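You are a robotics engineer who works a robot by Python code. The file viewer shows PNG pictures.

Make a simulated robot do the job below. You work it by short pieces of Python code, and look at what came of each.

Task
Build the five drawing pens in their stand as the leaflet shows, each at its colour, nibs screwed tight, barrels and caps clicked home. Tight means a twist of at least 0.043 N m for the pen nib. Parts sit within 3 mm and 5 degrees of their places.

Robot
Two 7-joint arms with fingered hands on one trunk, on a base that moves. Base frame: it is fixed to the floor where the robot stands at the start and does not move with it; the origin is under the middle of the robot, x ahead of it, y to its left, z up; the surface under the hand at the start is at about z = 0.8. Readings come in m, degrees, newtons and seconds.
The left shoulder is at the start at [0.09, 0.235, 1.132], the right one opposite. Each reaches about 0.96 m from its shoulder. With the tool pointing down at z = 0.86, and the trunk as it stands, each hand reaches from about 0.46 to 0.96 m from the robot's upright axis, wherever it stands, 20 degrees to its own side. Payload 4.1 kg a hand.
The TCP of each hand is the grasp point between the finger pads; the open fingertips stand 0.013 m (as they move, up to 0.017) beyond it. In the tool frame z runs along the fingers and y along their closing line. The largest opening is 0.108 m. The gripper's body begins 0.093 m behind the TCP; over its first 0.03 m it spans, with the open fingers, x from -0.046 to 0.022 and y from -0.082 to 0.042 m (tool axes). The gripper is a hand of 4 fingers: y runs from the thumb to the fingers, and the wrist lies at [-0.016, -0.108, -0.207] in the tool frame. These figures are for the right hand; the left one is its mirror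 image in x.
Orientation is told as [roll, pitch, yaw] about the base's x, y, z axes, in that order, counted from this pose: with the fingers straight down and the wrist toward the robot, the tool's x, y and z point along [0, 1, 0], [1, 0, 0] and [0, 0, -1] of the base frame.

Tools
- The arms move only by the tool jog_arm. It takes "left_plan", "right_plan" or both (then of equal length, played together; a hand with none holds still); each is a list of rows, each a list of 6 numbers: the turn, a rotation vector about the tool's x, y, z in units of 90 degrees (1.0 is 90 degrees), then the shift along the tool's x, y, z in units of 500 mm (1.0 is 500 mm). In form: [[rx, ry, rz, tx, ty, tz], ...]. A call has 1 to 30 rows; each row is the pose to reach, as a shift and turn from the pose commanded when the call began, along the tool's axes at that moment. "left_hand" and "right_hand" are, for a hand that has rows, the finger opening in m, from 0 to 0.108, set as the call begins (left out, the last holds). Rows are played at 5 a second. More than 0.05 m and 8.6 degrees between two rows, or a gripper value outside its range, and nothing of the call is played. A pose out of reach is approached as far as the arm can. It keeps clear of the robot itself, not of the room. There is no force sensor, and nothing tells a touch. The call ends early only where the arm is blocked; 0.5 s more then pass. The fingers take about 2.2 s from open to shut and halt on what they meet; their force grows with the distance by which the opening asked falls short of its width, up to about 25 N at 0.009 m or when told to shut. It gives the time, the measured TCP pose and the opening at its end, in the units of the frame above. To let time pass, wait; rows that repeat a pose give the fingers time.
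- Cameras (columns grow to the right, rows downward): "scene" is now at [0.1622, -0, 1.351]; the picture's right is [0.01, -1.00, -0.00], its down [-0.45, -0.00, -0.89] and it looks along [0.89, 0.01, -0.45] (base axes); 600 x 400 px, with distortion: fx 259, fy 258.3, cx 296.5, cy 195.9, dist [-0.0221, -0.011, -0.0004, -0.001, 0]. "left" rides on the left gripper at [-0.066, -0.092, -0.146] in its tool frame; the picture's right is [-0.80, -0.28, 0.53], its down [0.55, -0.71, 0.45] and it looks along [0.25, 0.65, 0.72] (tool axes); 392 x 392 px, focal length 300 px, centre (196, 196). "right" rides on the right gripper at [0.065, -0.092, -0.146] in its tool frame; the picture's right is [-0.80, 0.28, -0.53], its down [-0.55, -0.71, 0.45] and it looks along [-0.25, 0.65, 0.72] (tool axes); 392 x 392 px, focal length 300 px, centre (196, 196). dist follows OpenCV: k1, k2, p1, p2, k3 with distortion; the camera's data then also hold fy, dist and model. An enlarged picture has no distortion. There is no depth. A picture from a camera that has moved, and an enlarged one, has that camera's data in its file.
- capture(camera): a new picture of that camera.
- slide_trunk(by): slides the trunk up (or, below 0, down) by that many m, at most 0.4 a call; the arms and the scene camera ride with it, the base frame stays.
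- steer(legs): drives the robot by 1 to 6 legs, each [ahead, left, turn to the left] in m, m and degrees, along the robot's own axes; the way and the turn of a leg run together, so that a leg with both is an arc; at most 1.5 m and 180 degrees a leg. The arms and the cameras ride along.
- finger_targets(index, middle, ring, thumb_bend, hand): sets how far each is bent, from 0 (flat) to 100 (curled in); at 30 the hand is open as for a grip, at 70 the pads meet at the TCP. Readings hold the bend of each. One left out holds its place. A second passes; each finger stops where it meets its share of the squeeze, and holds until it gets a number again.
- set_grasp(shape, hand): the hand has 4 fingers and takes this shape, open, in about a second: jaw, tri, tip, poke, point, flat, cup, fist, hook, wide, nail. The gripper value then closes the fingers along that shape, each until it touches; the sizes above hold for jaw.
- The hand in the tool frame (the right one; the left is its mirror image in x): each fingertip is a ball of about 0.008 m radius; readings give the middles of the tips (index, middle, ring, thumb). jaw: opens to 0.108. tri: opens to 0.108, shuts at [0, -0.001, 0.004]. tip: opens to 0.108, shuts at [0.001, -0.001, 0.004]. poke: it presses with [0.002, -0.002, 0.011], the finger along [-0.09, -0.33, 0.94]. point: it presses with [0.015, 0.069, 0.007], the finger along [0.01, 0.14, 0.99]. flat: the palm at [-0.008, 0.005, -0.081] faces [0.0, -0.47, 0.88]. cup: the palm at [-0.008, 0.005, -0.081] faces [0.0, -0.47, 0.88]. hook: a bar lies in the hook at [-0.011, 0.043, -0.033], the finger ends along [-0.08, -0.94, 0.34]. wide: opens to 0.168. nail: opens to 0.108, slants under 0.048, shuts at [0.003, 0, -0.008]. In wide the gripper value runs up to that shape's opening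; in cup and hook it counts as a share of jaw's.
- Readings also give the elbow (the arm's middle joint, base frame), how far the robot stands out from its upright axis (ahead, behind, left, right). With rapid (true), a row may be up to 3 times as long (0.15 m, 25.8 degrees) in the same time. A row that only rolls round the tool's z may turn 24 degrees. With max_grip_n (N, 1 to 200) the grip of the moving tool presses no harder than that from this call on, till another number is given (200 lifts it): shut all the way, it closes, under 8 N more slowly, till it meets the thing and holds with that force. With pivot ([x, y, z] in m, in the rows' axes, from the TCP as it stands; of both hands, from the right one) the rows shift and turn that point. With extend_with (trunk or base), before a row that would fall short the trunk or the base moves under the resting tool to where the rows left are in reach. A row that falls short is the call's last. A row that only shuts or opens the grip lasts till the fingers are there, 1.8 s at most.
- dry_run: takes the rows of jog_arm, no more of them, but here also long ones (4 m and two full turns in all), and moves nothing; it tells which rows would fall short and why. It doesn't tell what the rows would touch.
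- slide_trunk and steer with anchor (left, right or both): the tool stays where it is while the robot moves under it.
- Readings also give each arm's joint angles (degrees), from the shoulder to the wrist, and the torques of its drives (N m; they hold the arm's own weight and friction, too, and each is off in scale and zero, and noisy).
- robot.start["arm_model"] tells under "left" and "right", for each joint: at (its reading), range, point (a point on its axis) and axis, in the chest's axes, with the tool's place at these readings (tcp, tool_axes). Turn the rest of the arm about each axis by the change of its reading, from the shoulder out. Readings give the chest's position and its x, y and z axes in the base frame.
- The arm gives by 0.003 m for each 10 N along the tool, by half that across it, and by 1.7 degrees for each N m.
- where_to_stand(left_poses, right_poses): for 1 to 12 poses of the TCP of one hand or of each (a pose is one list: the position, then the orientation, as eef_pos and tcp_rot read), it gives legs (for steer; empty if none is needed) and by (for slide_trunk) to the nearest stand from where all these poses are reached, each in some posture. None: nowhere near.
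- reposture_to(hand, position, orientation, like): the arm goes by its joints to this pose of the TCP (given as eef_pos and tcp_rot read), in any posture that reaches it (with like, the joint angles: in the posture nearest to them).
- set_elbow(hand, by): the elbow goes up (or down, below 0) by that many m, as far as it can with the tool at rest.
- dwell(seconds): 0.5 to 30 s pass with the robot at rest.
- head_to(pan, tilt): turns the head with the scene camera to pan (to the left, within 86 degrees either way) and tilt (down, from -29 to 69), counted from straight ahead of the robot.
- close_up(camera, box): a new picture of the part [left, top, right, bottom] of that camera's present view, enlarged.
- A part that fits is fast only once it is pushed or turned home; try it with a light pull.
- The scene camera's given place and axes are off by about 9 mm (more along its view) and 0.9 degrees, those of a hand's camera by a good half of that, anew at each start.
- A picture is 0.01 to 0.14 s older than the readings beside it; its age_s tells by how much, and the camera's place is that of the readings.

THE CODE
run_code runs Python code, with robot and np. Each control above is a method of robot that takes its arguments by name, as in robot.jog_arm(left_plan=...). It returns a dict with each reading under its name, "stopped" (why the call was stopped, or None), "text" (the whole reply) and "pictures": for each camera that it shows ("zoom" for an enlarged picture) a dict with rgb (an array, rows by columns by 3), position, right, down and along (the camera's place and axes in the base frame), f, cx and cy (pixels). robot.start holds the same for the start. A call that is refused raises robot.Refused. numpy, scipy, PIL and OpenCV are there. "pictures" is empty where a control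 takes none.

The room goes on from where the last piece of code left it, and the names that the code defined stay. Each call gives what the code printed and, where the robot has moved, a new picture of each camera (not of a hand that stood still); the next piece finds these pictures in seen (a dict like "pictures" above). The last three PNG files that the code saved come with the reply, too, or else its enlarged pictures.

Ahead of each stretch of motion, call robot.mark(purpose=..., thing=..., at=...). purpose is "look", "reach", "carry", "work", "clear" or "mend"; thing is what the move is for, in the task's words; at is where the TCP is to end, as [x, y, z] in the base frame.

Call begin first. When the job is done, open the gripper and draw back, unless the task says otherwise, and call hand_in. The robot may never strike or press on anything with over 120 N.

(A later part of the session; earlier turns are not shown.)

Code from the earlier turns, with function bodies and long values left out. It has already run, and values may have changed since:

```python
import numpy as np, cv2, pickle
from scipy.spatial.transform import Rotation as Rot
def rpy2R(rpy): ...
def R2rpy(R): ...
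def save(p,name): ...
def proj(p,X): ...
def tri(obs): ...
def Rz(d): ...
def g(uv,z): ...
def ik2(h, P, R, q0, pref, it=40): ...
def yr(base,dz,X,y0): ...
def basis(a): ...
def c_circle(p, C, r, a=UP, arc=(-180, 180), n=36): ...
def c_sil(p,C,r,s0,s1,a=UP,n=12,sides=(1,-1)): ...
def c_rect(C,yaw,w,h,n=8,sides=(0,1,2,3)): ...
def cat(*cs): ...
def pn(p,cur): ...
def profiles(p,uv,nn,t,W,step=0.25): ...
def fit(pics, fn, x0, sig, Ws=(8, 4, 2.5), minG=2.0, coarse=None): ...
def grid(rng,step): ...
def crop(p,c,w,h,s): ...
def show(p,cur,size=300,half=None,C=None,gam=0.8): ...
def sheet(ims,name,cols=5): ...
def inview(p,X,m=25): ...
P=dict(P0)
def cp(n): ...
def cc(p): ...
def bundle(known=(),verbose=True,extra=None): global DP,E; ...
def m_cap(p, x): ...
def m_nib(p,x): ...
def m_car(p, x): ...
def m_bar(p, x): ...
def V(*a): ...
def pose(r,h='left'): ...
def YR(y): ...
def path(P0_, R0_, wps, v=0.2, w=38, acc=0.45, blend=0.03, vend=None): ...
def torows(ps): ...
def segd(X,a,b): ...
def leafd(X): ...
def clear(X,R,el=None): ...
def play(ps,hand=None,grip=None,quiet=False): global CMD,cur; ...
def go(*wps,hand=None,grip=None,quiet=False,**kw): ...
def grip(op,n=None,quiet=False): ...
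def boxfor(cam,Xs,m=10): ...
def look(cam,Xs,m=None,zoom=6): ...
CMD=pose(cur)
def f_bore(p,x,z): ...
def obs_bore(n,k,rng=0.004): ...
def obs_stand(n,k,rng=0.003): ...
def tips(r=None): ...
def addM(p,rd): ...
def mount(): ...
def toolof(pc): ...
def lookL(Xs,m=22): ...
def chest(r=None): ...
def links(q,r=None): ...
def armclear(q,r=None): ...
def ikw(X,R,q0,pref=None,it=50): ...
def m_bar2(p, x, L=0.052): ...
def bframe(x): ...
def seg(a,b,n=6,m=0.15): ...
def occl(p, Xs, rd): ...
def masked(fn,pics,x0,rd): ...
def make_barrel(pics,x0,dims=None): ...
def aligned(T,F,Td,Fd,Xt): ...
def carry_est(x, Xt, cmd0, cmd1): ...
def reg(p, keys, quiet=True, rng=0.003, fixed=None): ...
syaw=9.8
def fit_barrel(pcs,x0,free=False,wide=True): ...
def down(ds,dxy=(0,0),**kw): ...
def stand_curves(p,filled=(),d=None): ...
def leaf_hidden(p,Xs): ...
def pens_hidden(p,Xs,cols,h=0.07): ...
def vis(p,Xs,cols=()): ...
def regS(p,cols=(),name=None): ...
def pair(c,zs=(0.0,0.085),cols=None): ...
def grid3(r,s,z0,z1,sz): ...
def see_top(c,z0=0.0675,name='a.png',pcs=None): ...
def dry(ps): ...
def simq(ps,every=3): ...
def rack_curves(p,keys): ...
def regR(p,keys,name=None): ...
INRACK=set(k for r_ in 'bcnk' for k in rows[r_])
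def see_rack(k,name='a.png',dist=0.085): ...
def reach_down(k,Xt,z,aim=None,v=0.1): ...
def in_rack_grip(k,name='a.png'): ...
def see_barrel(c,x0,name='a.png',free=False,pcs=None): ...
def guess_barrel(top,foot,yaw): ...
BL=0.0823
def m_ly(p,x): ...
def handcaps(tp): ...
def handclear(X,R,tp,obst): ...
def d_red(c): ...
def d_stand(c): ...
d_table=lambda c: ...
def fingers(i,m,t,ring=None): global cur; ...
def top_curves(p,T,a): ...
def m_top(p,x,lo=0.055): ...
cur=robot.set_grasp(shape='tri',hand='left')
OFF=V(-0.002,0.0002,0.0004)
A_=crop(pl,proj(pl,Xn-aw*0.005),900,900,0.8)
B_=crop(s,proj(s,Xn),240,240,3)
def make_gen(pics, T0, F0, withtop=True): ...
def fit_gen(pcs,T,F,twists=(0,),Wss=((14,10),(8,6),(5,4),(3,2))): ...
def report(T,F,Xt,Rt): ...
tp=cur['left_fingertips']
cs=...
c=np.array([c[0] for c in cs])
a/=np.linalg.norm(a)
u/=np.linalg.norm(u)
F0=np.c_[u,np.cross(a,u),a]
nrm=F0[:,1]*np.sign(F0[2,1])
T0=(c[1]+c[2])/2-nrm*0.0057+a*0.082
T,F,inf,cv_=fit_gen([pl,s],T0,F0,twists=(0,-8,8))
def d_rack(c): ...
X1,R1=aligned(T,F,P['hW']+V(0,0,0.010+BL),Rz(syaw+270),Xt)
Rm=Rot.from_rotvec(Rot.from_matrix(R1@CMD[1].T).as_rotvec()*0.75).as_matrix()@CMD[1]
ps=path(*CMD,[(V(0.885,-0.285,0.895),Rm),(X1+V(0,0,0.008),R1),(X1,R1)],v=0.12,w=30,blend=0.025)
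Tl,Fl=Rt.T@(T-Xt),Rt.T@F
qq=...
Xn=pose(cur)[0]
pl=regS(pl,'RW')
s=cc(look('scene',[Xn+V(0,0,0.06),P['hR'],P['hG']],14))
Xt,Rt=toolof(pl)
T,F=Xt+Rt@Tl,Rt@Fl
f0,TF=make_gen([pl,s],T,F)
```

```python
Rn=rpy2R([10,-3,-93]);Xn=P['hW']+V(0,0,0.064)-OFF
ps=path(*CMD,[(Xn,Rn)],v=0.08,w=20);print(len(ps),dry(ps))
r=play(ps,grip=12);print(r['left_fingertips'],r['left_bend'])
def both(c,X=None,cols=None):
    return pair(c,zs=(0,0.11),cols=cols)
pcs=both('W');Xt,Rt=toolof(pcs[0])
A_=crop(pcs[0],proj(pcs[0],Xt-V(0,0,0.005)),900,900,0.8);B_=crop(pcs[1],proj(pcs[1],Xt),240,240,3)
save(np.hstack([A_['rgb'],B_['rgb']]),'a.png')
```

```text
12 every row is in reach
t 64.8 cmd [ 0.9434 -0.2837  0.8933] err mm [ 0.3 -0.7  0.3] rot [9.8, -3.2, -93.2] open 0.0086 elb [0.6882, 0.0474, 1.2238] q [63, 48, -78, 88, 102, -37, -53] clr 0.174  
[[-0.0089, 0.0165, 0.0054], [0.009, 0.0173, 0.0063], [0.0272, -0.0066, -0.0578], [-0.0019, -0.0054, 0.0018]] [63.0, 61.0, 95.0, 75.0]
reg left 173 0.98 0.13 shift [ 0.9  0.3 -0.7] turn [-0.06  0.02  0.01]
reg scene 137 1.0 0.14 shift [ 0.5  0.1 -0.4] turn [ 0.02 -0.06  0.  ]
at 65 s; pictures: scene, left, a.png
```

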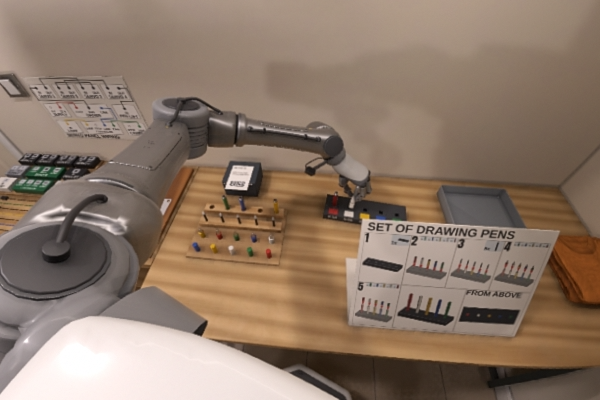

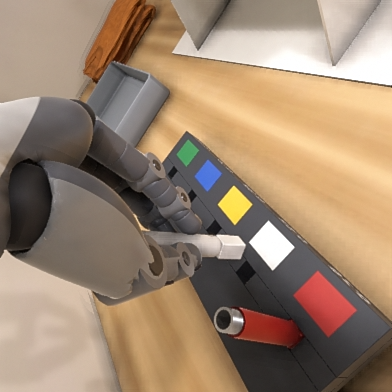

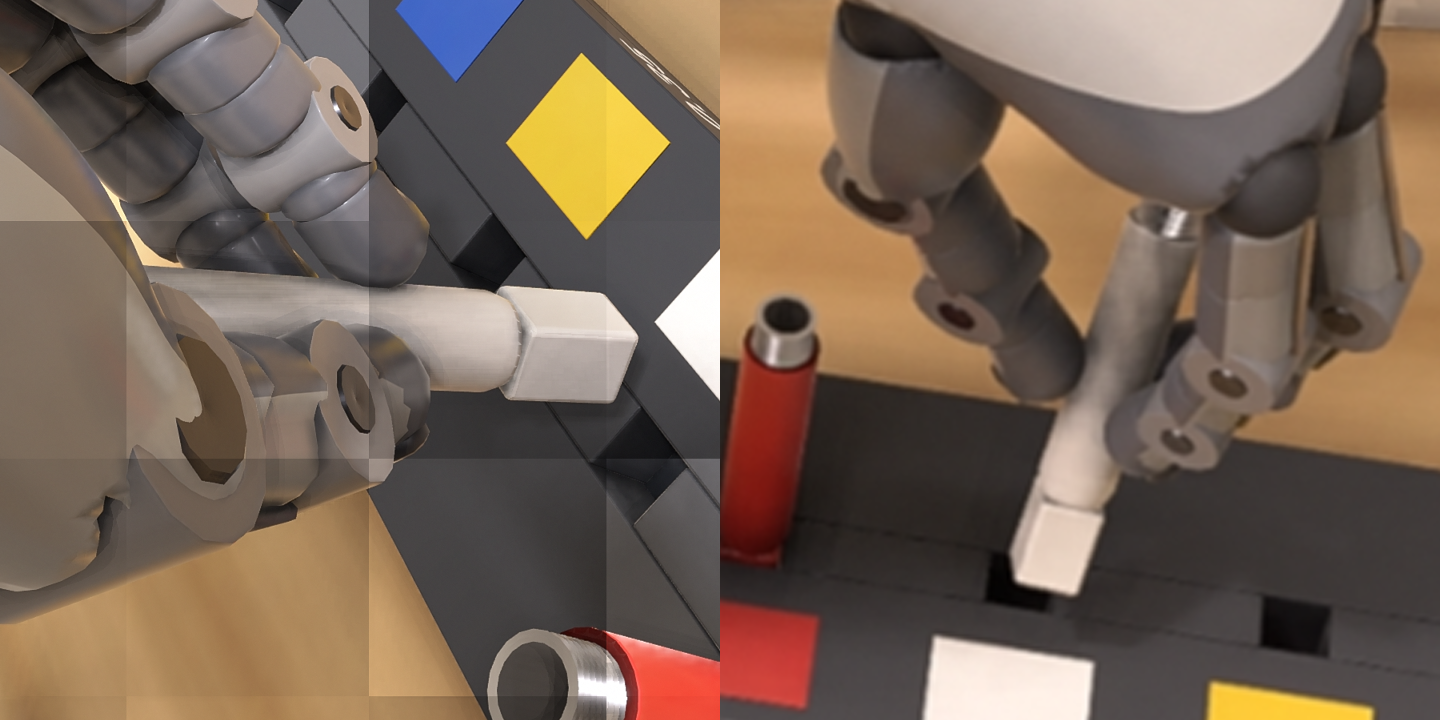

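```python
cs=[tri([(A_,a),(B_,(b[0]-720,b[1]))]) for a,b in (((503,287),(1102,514)),((605,294),(1077,594)),((636,337),(1020,584)),((533,332),(1043,500)))]
c=np.array([c[0] for c in cs]);a=(c[0]+c[3]-c[1]-c[2]);a/=np.linalg.norm(a);u=c[0]+c[1]-c[2]-c[3];u-=a*(u@a);u/=np.linalg.norm(u);F0=np.c_[u,np.cross(a,u),a]
nrm=F0[:,1]*np.sign(F0[2,1]);T0=(c[1]+c[2])/2-nrm*0.0057+a*0.082
T,F,inf,cv_=fit_gen(pcs,T0,F0,twists=(0,-8,8));print(inf['inl'],inf['med']);report(T,F,Xt,Rt)
save(np.hstack([show(p,c,700) for p,c in zip(pcs,cv_)]),'a.png')
cur=robot.dwell(seconds=3);print(cur['left_bend'])
pcs=both('W');Xt,Rt=toolof(pcs[0])
best=None
for db in (0,-4,-8,-14):
    Rr=Rot.from_rotvec(Rt[:,1]*np.radians(-db)).as_matrix();Gp=T-F[:,2]*0.043
    o=fit_gen(pcs,Gp+Rr@(T-Gp),Rr@F)
    if best is None or o[2]['inl']>best[2]['inl']: best=o
T,F,inf,cv_=best;print(inf['inl'],inf['med']);report(T,F,Xt,Rt)
save(np.hstack([show(p,c,700) for p,c in zip(pcs,cv_)]),'b.png')
```

```text
0.75 0.49
 in tool: top [ 23.3   9.4 -28.1] foot [-21.8   1.8  40.3] beta 33.8 face [0.2  0.95 0.24] tool-cmd [-1.  -1.1  1.5] tips [[-8.9, 16.5, 5.4], [9.0, 17.3, 6.3], [-1.9, -5.4, 1.8]]
[63.0, 61.0, 95.0, 75.0]
reg left 174 0.98 0.13 shift [ 0.6  0.4 -0.8] turn [-0.02 -0.03  0.02]
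reg scene 137 1.0 0.14 shift [ 0.6  0.1 -0.5] turn [ 0.02 -0.06  0.  ]
0.75 0.43
 in tool: top [ 23.3   9.4 -28.1] foot [-21.8   1.9  40.3] beta 33.8 face [0.2  0.95 0.24] tool-cmd [-1.5 -0.4  1.4] tips [[-8.9, 16.5, 5.4], [9.0, 17.3, 6.3], [-1.9, -5.4, 1.8]]
at 68 s; pictures: scene, a.png, b.png
```

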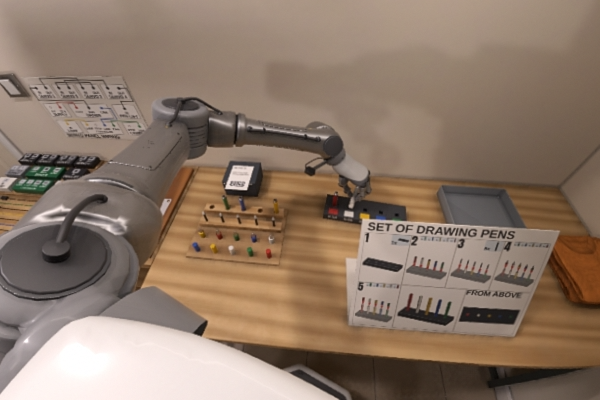

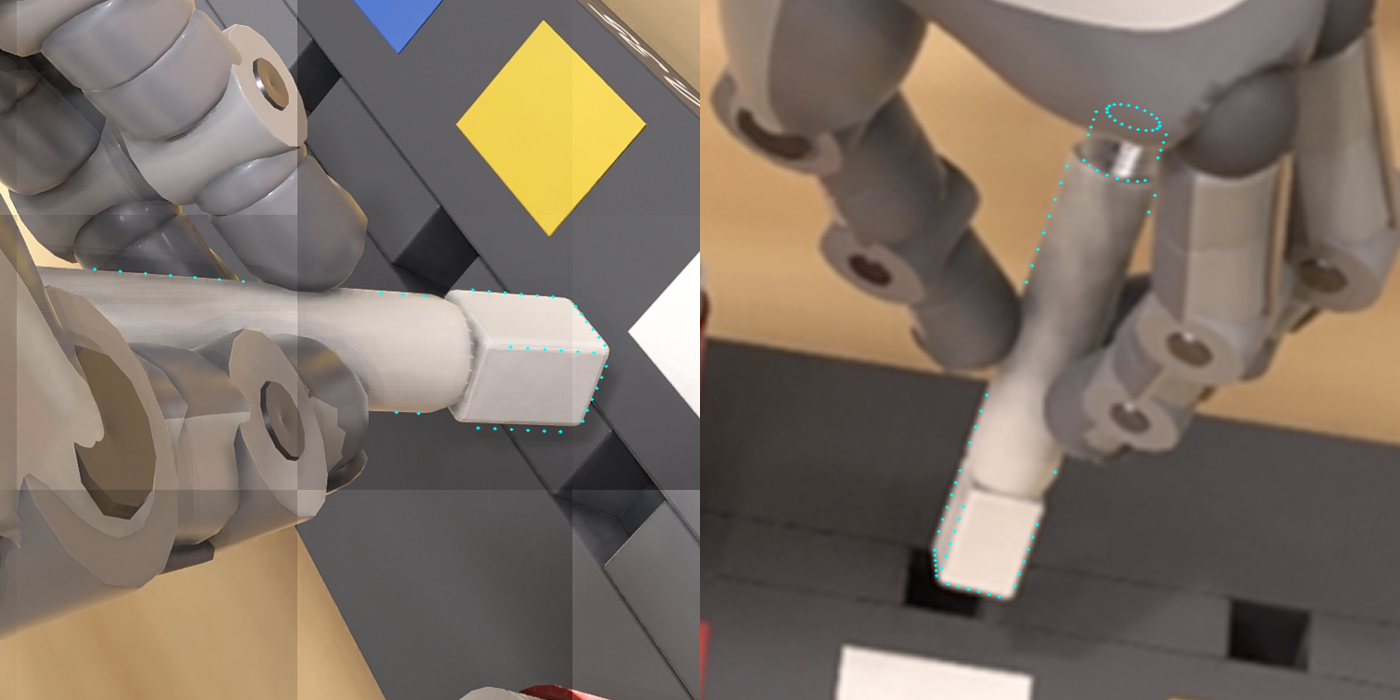

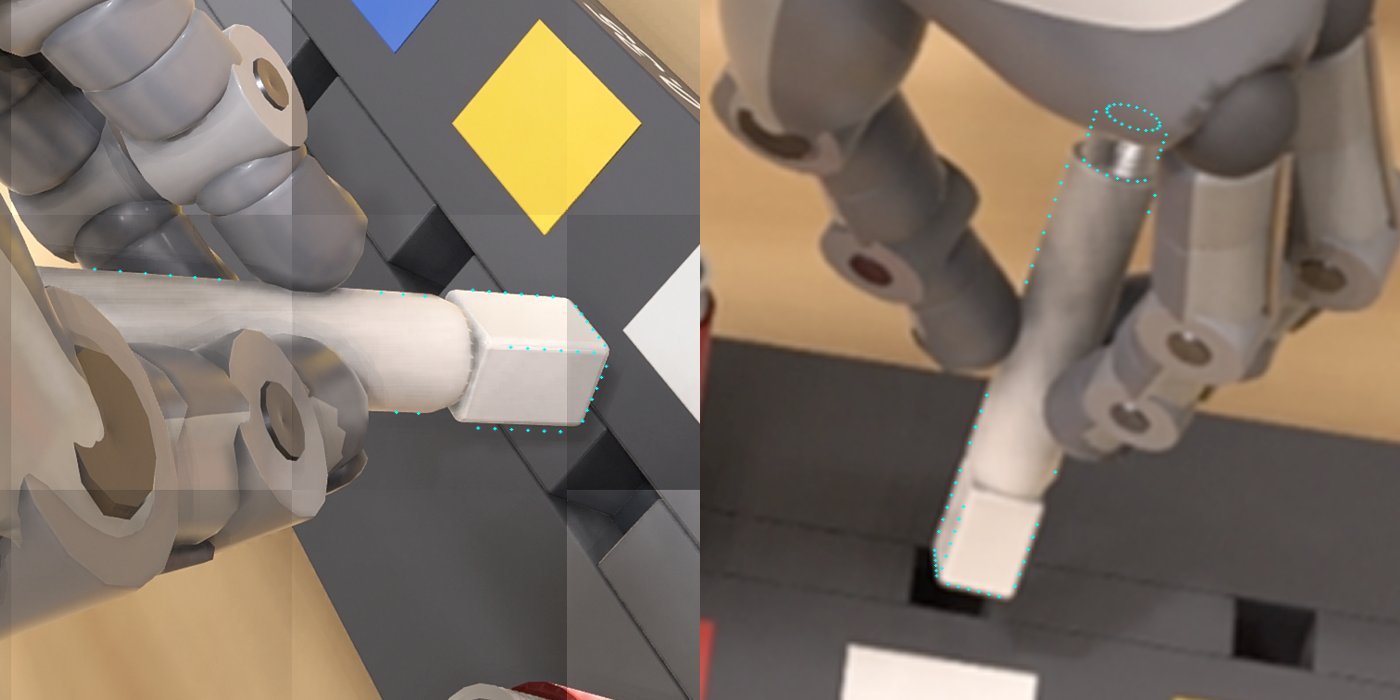

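```python
src20=r'''
BL,BW,BH,RC=0.0825,0.012,0.0165,0.001
def make_gen(pics,T0,F0,foot=True,cut=0.0):
    sel={}
    def TF(x):
        F=Rot.from_rotvec(x[3:6]).as_matrix()@F0;return T0-F0[:,2]*0.045+x[:3]+F[:,2]*0.045,F
    for p in pics:
        d=F0.T@(p['position']-(T0-F0[:,2]*0.08));d/=np.linalg.norm(d);ed=[];w=BW/2-RC;zb=-BL+RC
        for sx in (1,-1):
            for sy in (1,-1):
                if (sx*d[0]>0)!=(sy*d[1]>0): ed.append((V(sx*w,sy*w,zb+cut),V(sx*w,sy*w,zb+BH-0.002),V(sx,sy,0)))
            if cut==0 and (sx*d[0]>0)!=(-d[2]>0) and abs(d[0])>0.1: ed.append((V(sx*w,-w,zb),V(sx*w,w,zb),V(sx,0,-1)))
            if cut==0 and (sx*d[1]>0)!=(-d[2]>0) and abs(d[1])>0.1: ed.append((V(-w,sx*w,zb),V(w,sx*w,zb),V(0,sx,-1)))
        sel[id(p)]=(ed,d[2])
    def fn(p,x):
        T,F=TF(x);a=F[:,2];ed,dz=sel[id(p)]
        cs=[c_sil(p,T,0.00695,-BL+BH+0.005,-0.011,a,n=18)]+(top_curves(p,T,a) if dz>0.35 else [c_sil(p,T,0.00545,-0.006,-0.001,a,n=4),c_circle(p,T-a*0.008,0.0069,a,arc=(-60,60),n=8)])
        for a0,a1,o in ed:
            A,B=T+F@a0,T+F@a1;n=np.cross(B-A,p['position']-A);n/=np.linalg.norm(n);n*=np.sign(n@(F@o));cs.append(seg(A+n*RC,B+n*RC,9,0.06))
        return cat(*cs)
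    return fn,TF
def track(c,Tl,Fl,name='a.png',twists=(0,),Wss=((10,8),(6,4),(3,2)),pcs=None):
    pcs=pcs or pair(c,zs=(0,0.105));Xt,Rt=toolof(pcs[0])
    T,F,inf,cv_=fit_gen(pcs,Xt+Rt@Tl,Rt@Fl,twists,Wss)
    foot=T-F[:,2]*BL;yw=(np.degrees(np.arctan2(F[1,0],F[0,0]))-syaw+45)%90-45
    print('foot-hole mm',np.round(Rz(syaw).T@(foot-P['h'+c])*1000,2),'tilt',np.round(np.degrees(Rz(syaw).T@F[:,2])[:2],2),'twist',round(yw,1),'fit',inf['inl'],inf['med']);report(T,F,Xt,Rt)
    save(np.hstack([show(p,cat(cv,c_rect(P['h'+c],syaw,0.013,0.013,n=4)),700) for p,cv in zip(pcs,cv_)]),name)
    return dict(T=T,F=F,Xt=Xt,Rt=Rt,Tl=Rt.T@(T-Xt),Fl=Rt.T@F,pcs=pcs,twist=yw,inl=inf['inl'])
def upright(s,c,zf,dxy=(0,0)):
    F=s['F'];yaw=np.degrees(np.arctan2(F[1,0],F[0,0]))-s['twist']
    return aligned(s['T'],F,P['h'+c]+Rz(syaw)@V(*dxy,zf+BL),Rz(yaw),s['Xt'])
'''
open('h.py','a').write(src20); exec(src20)
sb=track('W',Rt.T@(T-Xt),Rt.T@F,pcs=pcs,name='b.png')
X1,R1=upright(sb,'W',0.004);print(R2rpy(R1),handclear(X1+OFF,R1,cur['left_fingertips'],[d_red,d_stand]),handclear(X1+OFF-V(0,0,0.022),R1,cur['left_fingertips'],[d_red,d_stand]))
r=go((X1+V(0,0,0.006),R1),(X1,R1),v=0.08,w=20)
sb=track('W',sb['Tl'],sb['Fl'])
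```

```text
foot-hole mm [-15.44  -1.37  21.74] tilt [22.31 -7.53] twist 3.9 fit 0.88 0.31
 in tool: top [ 23.5   9.3 -27.9] foot [-22.4   1.9  40.3] beta 34.3 face [0.24 0.93 0.27] tool-cmd [-1.5 -0.4  1.4] tips [[-8.9, 16.5, 5.4], [9.0, 17.3, 6.3], [-1.9, -5.4, 1.8]]
[  34.23     -5.1339 -100.5747] [-2.2 32. ] [-9.2 10. ]
t 70.1 cmd [ 0.9402 -0.2764  0.8778] err mm [-1.6  0.8 -0.2] rot [34.2, -5.2, -100.4] open 0.0084 elb [0.647, 0.1004, 1.1905] q [53, 53, -80, 99, 70, -15, -47] clr 0.16  
reg left 178 0.96 0.23 shift [-0.6  1.  -1.7] turn [-0.02  0.01  0.01]
reg scene 129 0.98 0.1 shift [ 0.8  0.1 -0.7] turn [ 0.03 -0.05  0.01]
foot-hole mm [1.38 0.15 4.29] tilt [-1.06 -1.11] twist 0.9 fit 0.67 0.22
 in tool: top [ 24.   11.  -27.7] foot [-21.3   1.6  40.6] beta 34.1 face [0.24 0.93 0.29] tool-cmd [-1.5 -0.1  1.5] tips [[-8.9, 16.5, 5.4], [9.0, 17.3, 6.3], [-1.9, -6.0, 1.3]]
at 70 s; pictures: scene, left, b.png, a.png
```

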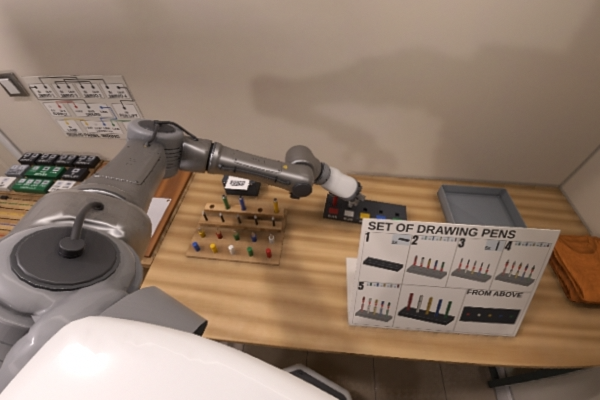

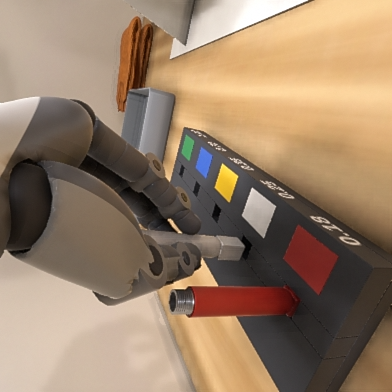

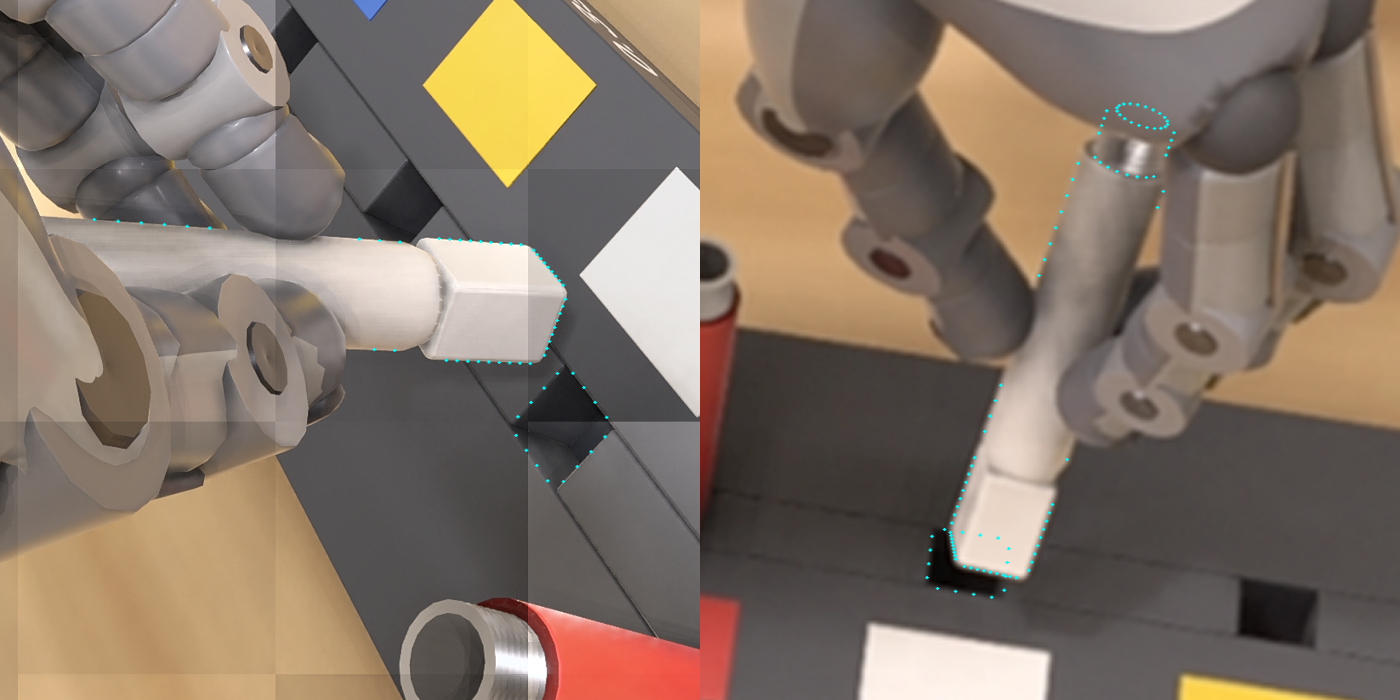

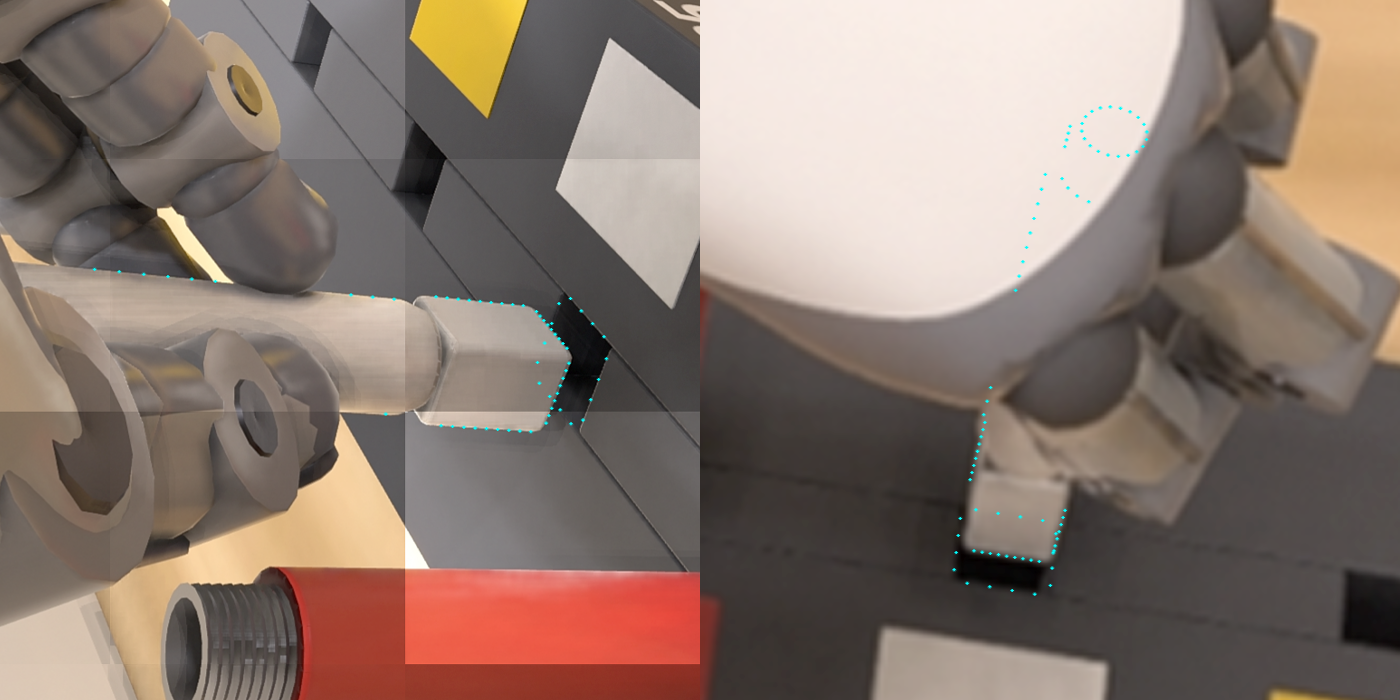

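```python
Xt,Rt=sb['Xt'],sb['Rt'];topR=P['hR']+Rz(syaw)@V(-0.0014,0,0.0675)
for dz in (0,0.010,0.020): print(dz,[np.round(Rt.T@(topR+V(0,0,dz-h)-Xt)*1000,1) for h in (0,0.008,0.025)])
pl=lookL([topR,Xt+Rt@V(0,-0.05,-0.07),Xt,P['hW']],40);pl=cc(pl);s=cc(look('scene',[topR+V(0,0,0.03),P['hW'],Xt+Rt@V(0,-0.05,-0.09)],14))
A_=crop(pl,proj(pl,Xt+Rt@V(0,-0.035,-0.035)),1000,1000,0.75);B_=crop(s,proj(s,topR),250,250,3)
save(np.hstack([A_['rgb'],B_['rgb']]),'a.png')
p=pcs[1];X0_,R0_=toolof(pcs[0]);q_=crop(p,proj(p,X0_+V(0,0,0.03)),260,260,4);im=q_['rgb'].copy()
for y in np.arange(-0.06,0.011,0.01):
    for z in np.arange(-0.09,0.011,0.01):
        u=proj(q_,X0_+R0_@V(0,y,z));cv2.circle(im,tuple(int(v) for v in u),2,(0,255,255),-1)
        if abs(z+0.09)<1e-6: cv2.putText(im,str(int(round(y*1000))),(int(u[0])-10,int(u[1])-8),0,0.45,(0,255,255))
        if abs(y+0.06)<1e-6: cv2.putText(im,str(int(round(z*1000))),(int(u[0])-40,int(u[1])),0,0.45,(0,255,255))
save(im,'b.png')
```

```text
0 [array([ -0.6, -40.1, -26.6]), array([ -5.1, -40.8, -20. ]), array([-14.6, -42.4,  -6. ])]
0.01 [array([  5. , -39.2, -34.9]), array([  0.5, -39.9, -28.3]), array([ -9. , -41.5, -14.3])]
0.02 [array([ 10.6, -38.3, -43.1]), array([  6.1, -39. , -36.5]), array([ -3.4, -40.6, -22.5])]
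at 70 s; pictures: a.png, b.png
```

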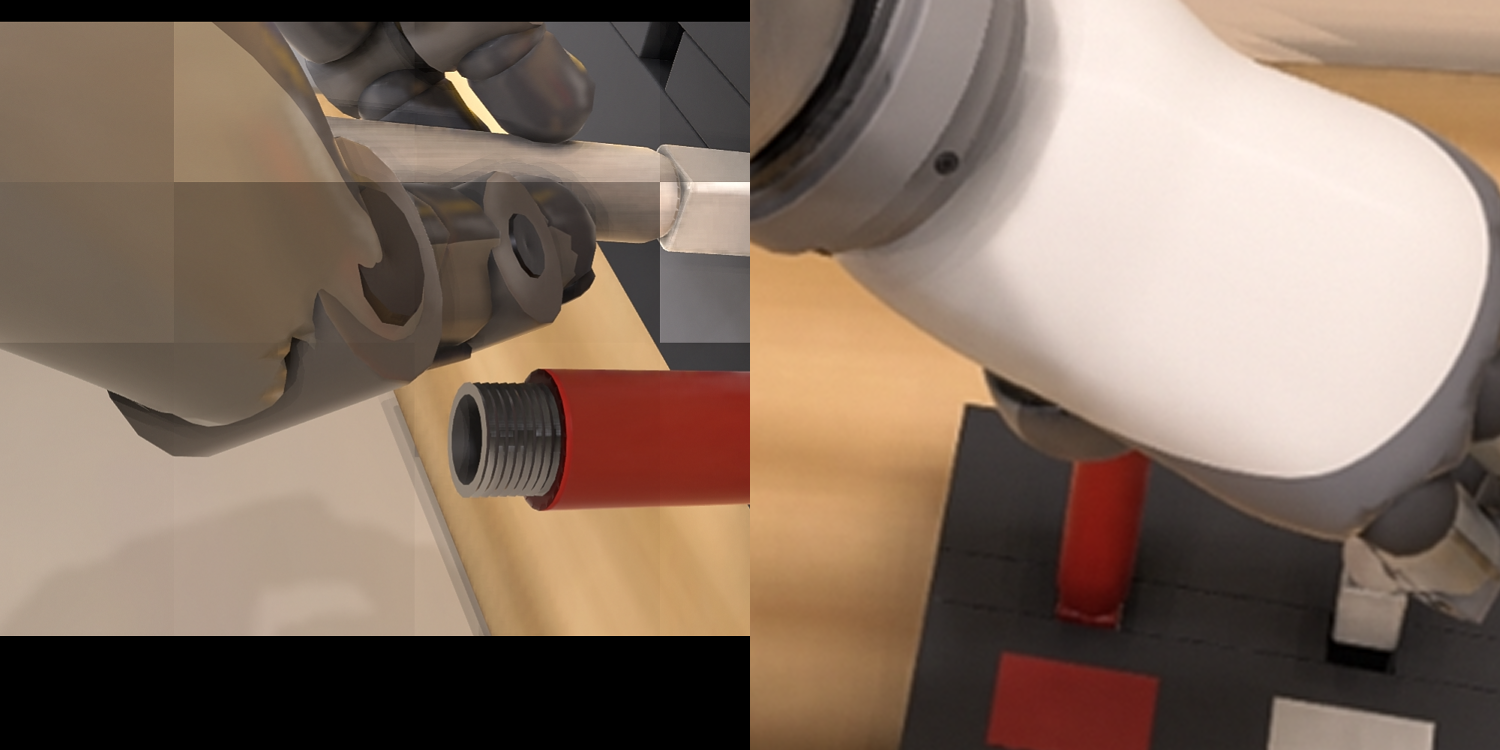

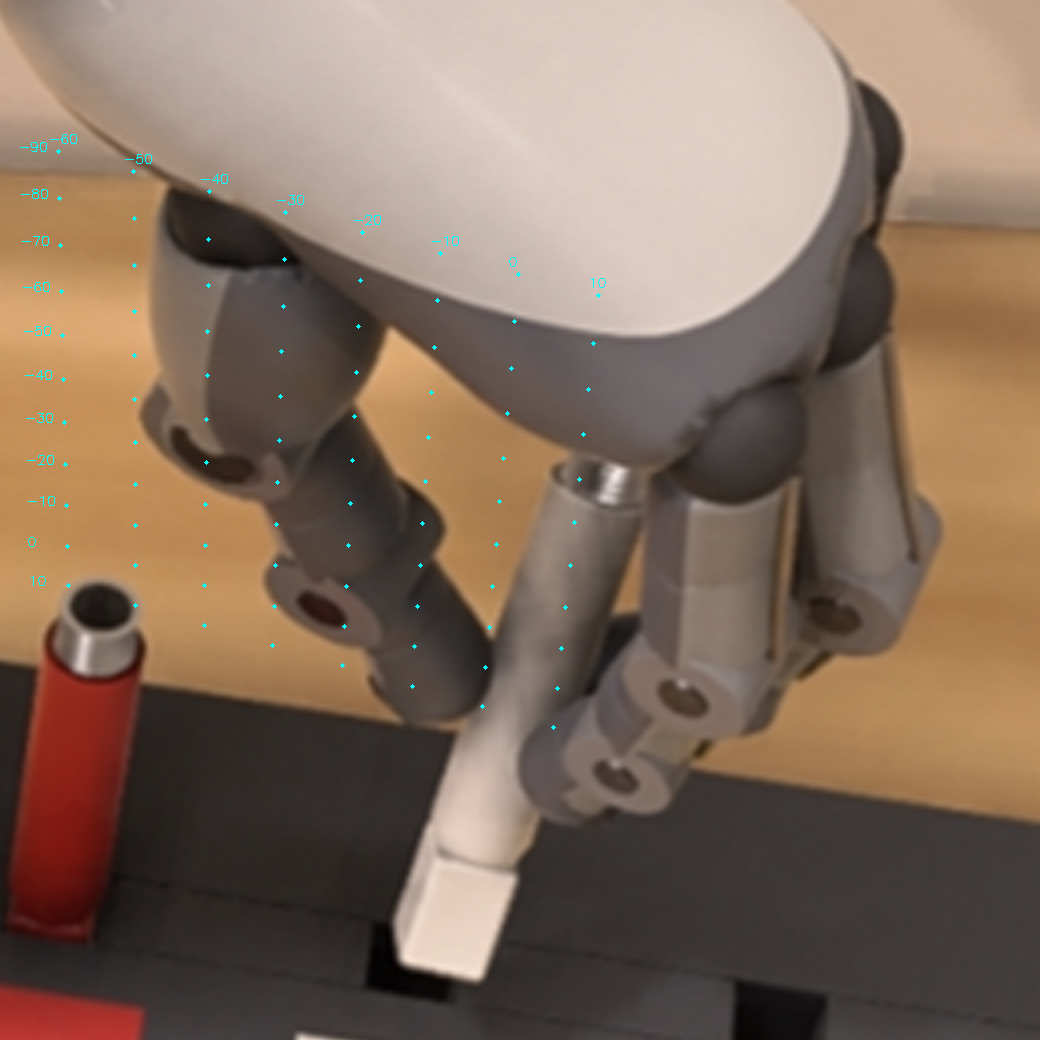

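```python
def leaned(s,c,zf,deg,dxy=(0,0)):
    F=s['F'];yaw=np.degrees(np.arctan2(F[1,0],F[0,0]))-s['twist']
    Fd=Rot.from_rotvec(Rz(syaw)@V(np.radians(deg),0,0)).as_matrix()@Rz(yaw)
    return aligned(s['T'],F,P['h'+c]+Rz(syaw)@V(*dxy,zf)+Fd[:,2]*BL,Fd,s['Xt'])
X1,R1=leaned(sb,'W',0.0018,4.0)
print(np.round((X1-CMD[0])*1000,1),R2rpy(R1),[np.round(R1.T@(topR+V(0,0,d)-X1-(sb['Xt']-CMD[0]))*1000,1) for d in (0,0.008)])
r=play(path(*CMD,[(X1,R1)],v=0.03,w=10)+[(X1,R1)])
sb=track('W',sb['Tl'],sb['Fl'])
```

```text
[-0.  -2.5 -2.1] [  32.1745   -2.8095 -101.2885] [array([ -2.1, -43.1, -27.6]), array([  2.1, -42.7, -34.4])]
t 71.1 cmd [ 0.9402 -0.2789  0.8757] err mm [-2.7 -0.8  0.3] rot [32.1, -2.8, -101.1] open 0.0084 elb [0.6535, 0.0909, 1.1948] q [56, 52, -82, 99, 71, -18, -47] clr 0.155  
reg left 173 0.98 0.2 shift [-0.3 -0.1 -1.2] turn [-0.06  0.07 -0.03]
reg scene 129 0.98 0.13 shift [ 0.7  0.1 -0.6] turn [ 0.02 -0.04  0.03]
foot-hole mm [-0.43 -0.1   1.27] tilt [ 0.84 -6.03] twist 0.3 fit 0.64 0.31
 in tool: top [ 25.6  13.1 -26.1] foot [-21.3   1.5  40.7] beta 35.9 face [0.23 0.92 0.32] tool-cmd [-2.  -0.4  1. ] tips [[-8.9, 16.5, 5.4], [9.0, 17.3, 6.3], [-1.9, -6.0, 1.3]]
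at 71 s; pictures: scene, a.png
```

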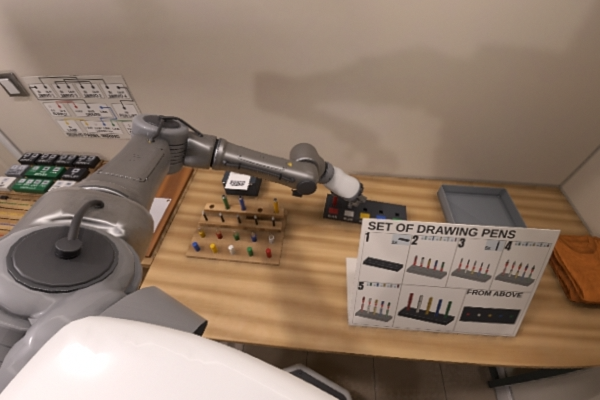

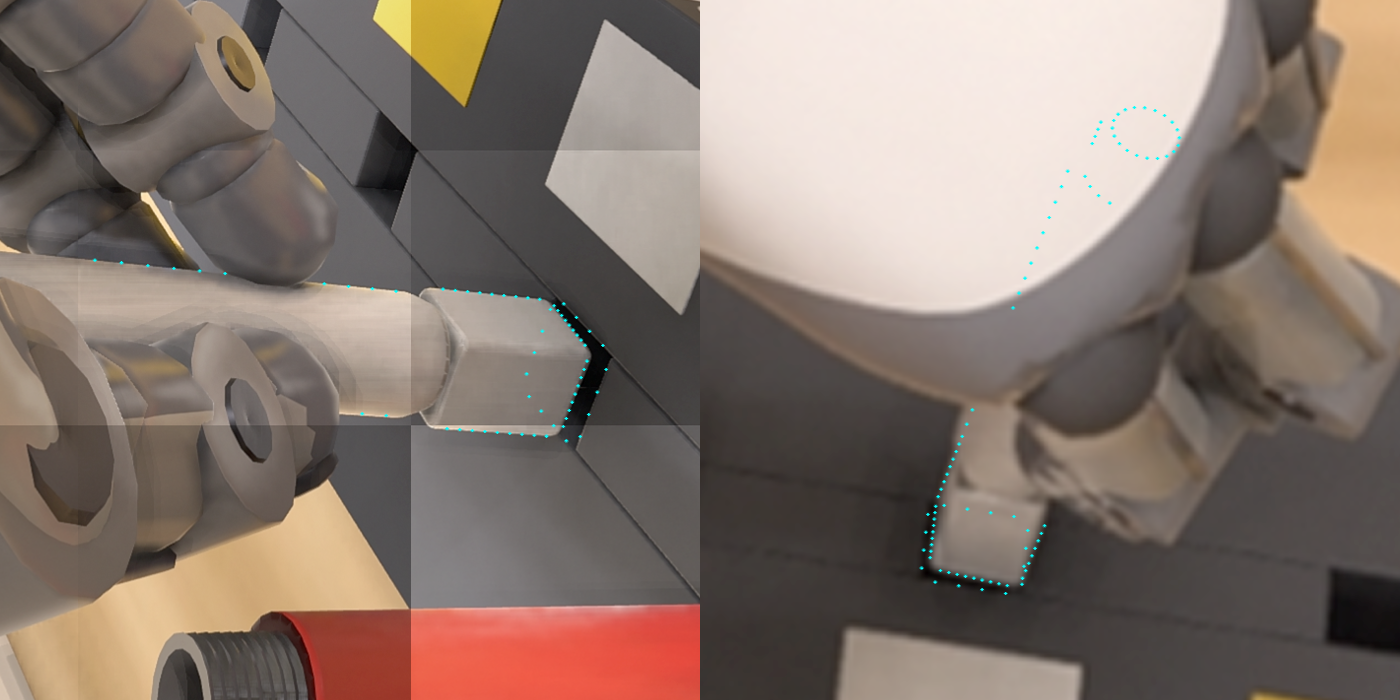

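```python
X,R=CMD;d=Rz(syaw)@V(0.0002,0.0003,0)
r=play([(X+d*t/8-V(0,0,t/1000),R) for t in (1.5,3.5,5.5,7,8.3)])
pcs=pair('W',zs=(0,0.105));Xt,Rt=toolof(pcs[0]);print(Xt-CMD[0],cur['left_fingertips'],cur['left_joint torques'])
T,F=Xt+Rt@sb['Tl'],Rt@sb['Fl'];print((T-F[:,2]*BL-P['hW'])*1000)
f0,TF=make_gen(pcs,T,F)
save(np.hstack([show(p,cat(f0(p,np.zeros(6)),c_rect(P['hW'],syaw,0.013,0.013,n=4)),750,half=0.055) for p in pcs]),'a.png')
```

```text
t 72.3 cmd [ 0.9403 -0.2786  0.8674] err mm [-2.7 -0.5  1.5] rot [32.1, -2.8, -101.1] open 0.0085 elb [0.652, 0.0901, 1.1939] q [55, 52, -82, 98, 71, -17, -48] clr 0.156  
reg left 172 0.99 0.26 shift [-0.7  0.7 -0.4] turn [ 0.03  0.11 -0.01]
reg scene 129 0.98 0.12 shift [ 0.8  0.  -0.6] turn [ 0.03 -0.04  0.01]
[-0.0022 -0.0012  0.0022] [[-0.0089, 0.0165, 0.0054], [0.009, 0.0173, 0.0063], [0.0272, -0.0066, -0.0578], [-0.0019, -0.006, 0.0013]] [19.74, 9.55, 6.31, 2.15, -0.59, 0.64, 0.29]
[-0.4253 -0.6907 -5.8698]
at 72 s; pictures: scene, left, a.png
```

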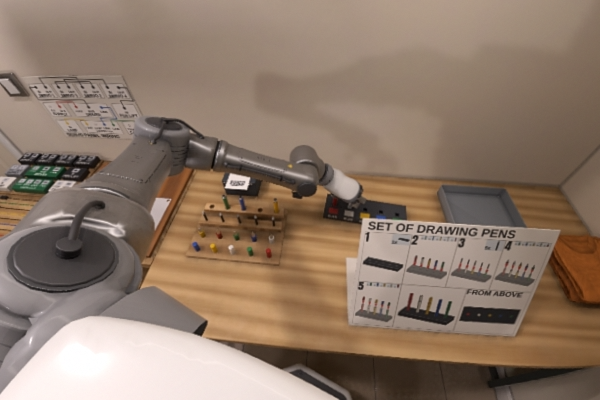

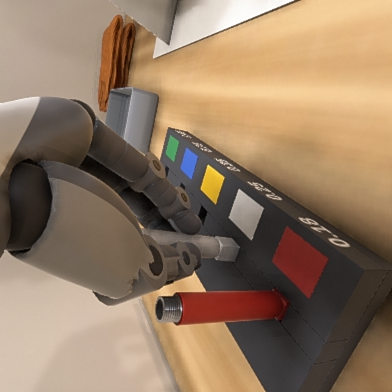

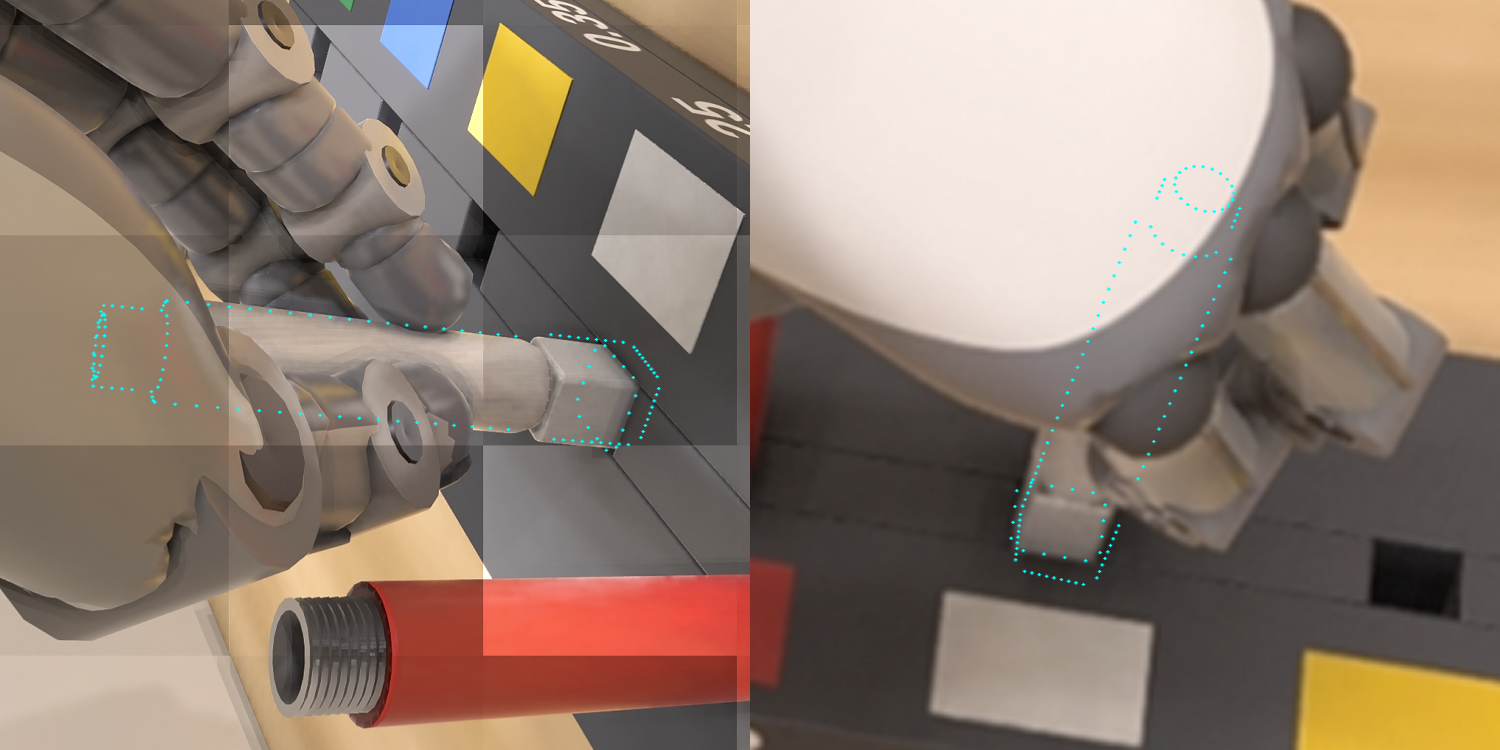

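```python
fingers(55,55.8,62)
pcs=pair('W',zs=(0,0.105));Xt,Rt=toolof(pcs[0])
save(np.hstack([show(p,cat(c_sil(p,P['hW'],0.007,0.005,0.06),c_rect(P['hW'],syaw,0.013,0.013,n=4)),750,half=0.06) for p in pcs]),'a.png')
```

```text
t 73.5 open 0.0433 bend [56.0, 55.0, 95.0, 54.0] tips [[-9.4, 24.7, 5.0], [9.1, 25.1, 5.7], [3.0, -31.6, 2.5]] err [-3.1 -2.6  0.5] 
reg left 171 0.99 0.26 shift [ 0.   0.9 -1. ] turn [-0.03  0.07  0.08]
reg scene 128 0.98 0.13 shift [ 0.9  0.1 -0.7] turn [ 0.03 -0.04 -0.01]
at 74 s; pictures: scene, left, a.png
```

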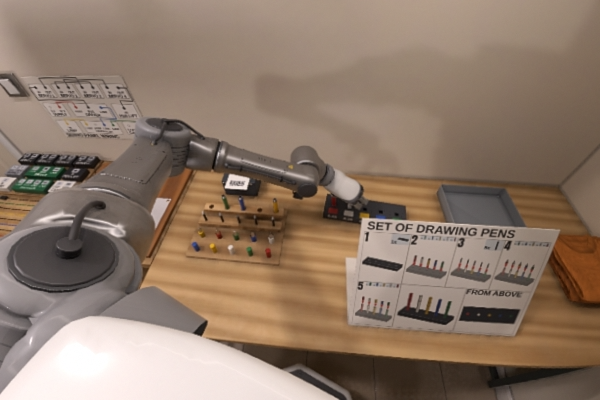

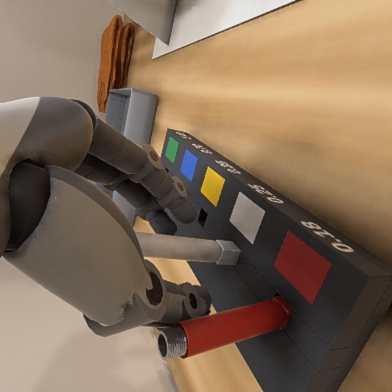

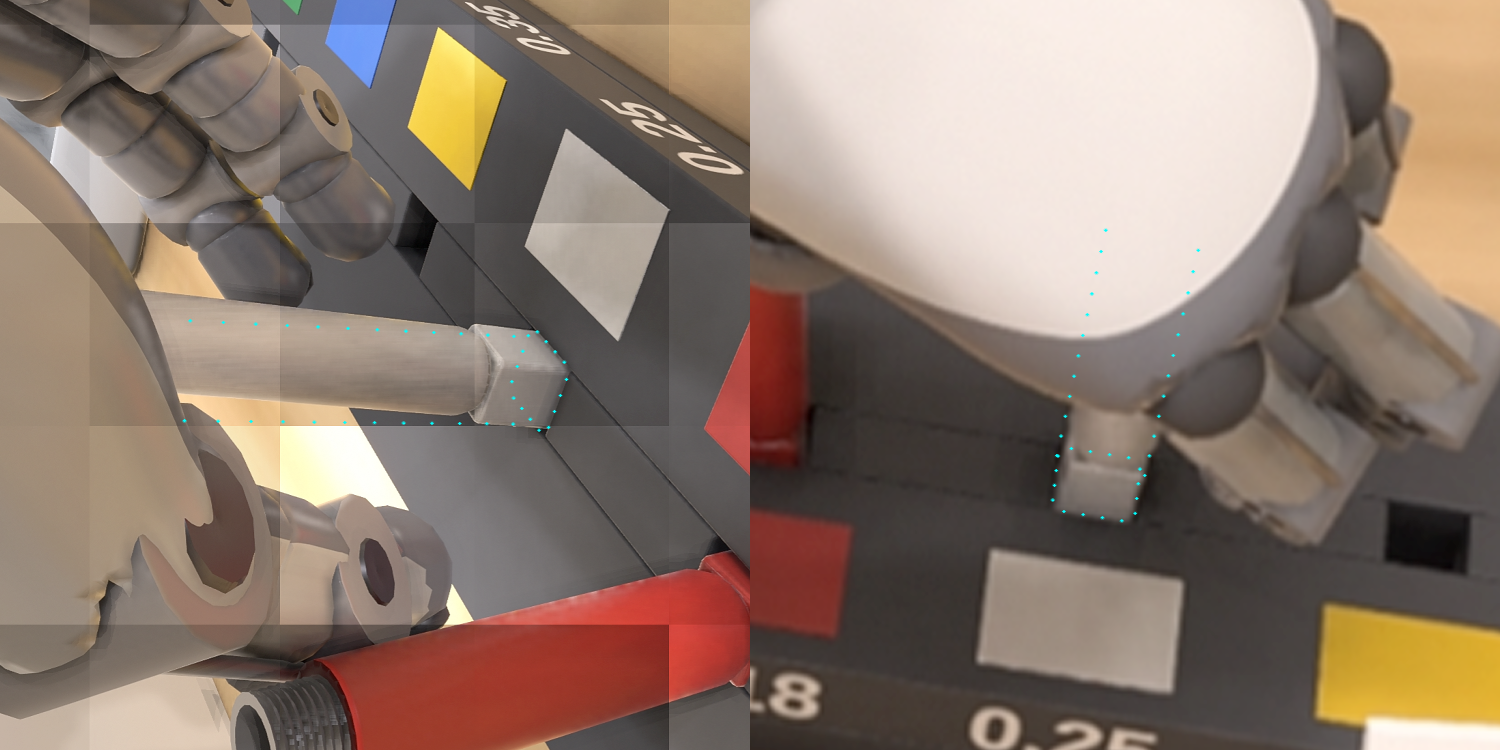

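```python
robot.mark(purpose='mend',thing='red and white pen barrels',at=[0.942,-0.284,0.88])
X,R=CMD;d=R@V(0,0.0065,0);d[2]=0
r=play([(X+d*0.5+V(0,0,0.002),R),(X+d+V(0,0,0.006),R),(X+d+V(0,0,0.010),R),(X+d+V(0,0,0.013),R)],hand=0.026)
print(r['left_fingertips'])
pcs=pair('W',zs=(0,0.105))
pl=regS(lookL([P['hR'],topR+V(0,0,0.01),P['hW']+V(0,0,0.09),P['pR'],P['pG']],40),'RW')
save(np.hstack([show(p,cat(c_sil(p,P['hW'],0.007,0.005,0.06),c_sil(p,P['hR'],0.007,0.005,0.06),c_rect(P['hW'],syaw,0.013,0.013,n=4),c_rect(P['hR'],syaw,0.013,0.013,n=4)),750,half=0.07) for p in (pl,pcs[1])]),'a.png')
```

```text
t 74.6 cmd [ 0.9391 -0.2849  0.8804] err mm [-2.8  0.2 -1. ] rot [32.1, -2.8, -101.0] open 0.0248 elb [0.6516, 0.0927, 1.1954] q [55, 52, -80, 100, 69, -19, -45] clr 0.15  
[[-0.0089, 0.0211, 0.004], [0.0088, 0.0188, 0.0041], [0.0272, -0.0066, -0.0578], [0.0013, -0.0221, 0.0033]]
reg left 170 0.97 0.22 shift [-0.2  1.3 -1.3] turn [-0.07 -0.07  0.04]
reg scene 128 0.98 0.12 shift [ 0.8  0.2 -0.6] turn [ 0.04 -0.05  0.01]
reg left 170 0.97 0.24 shift [-0.2  1.3 -1.3] turn [-0.06 -0.08  0.05]
at 75 s; pictures: scene, left, a.png
```

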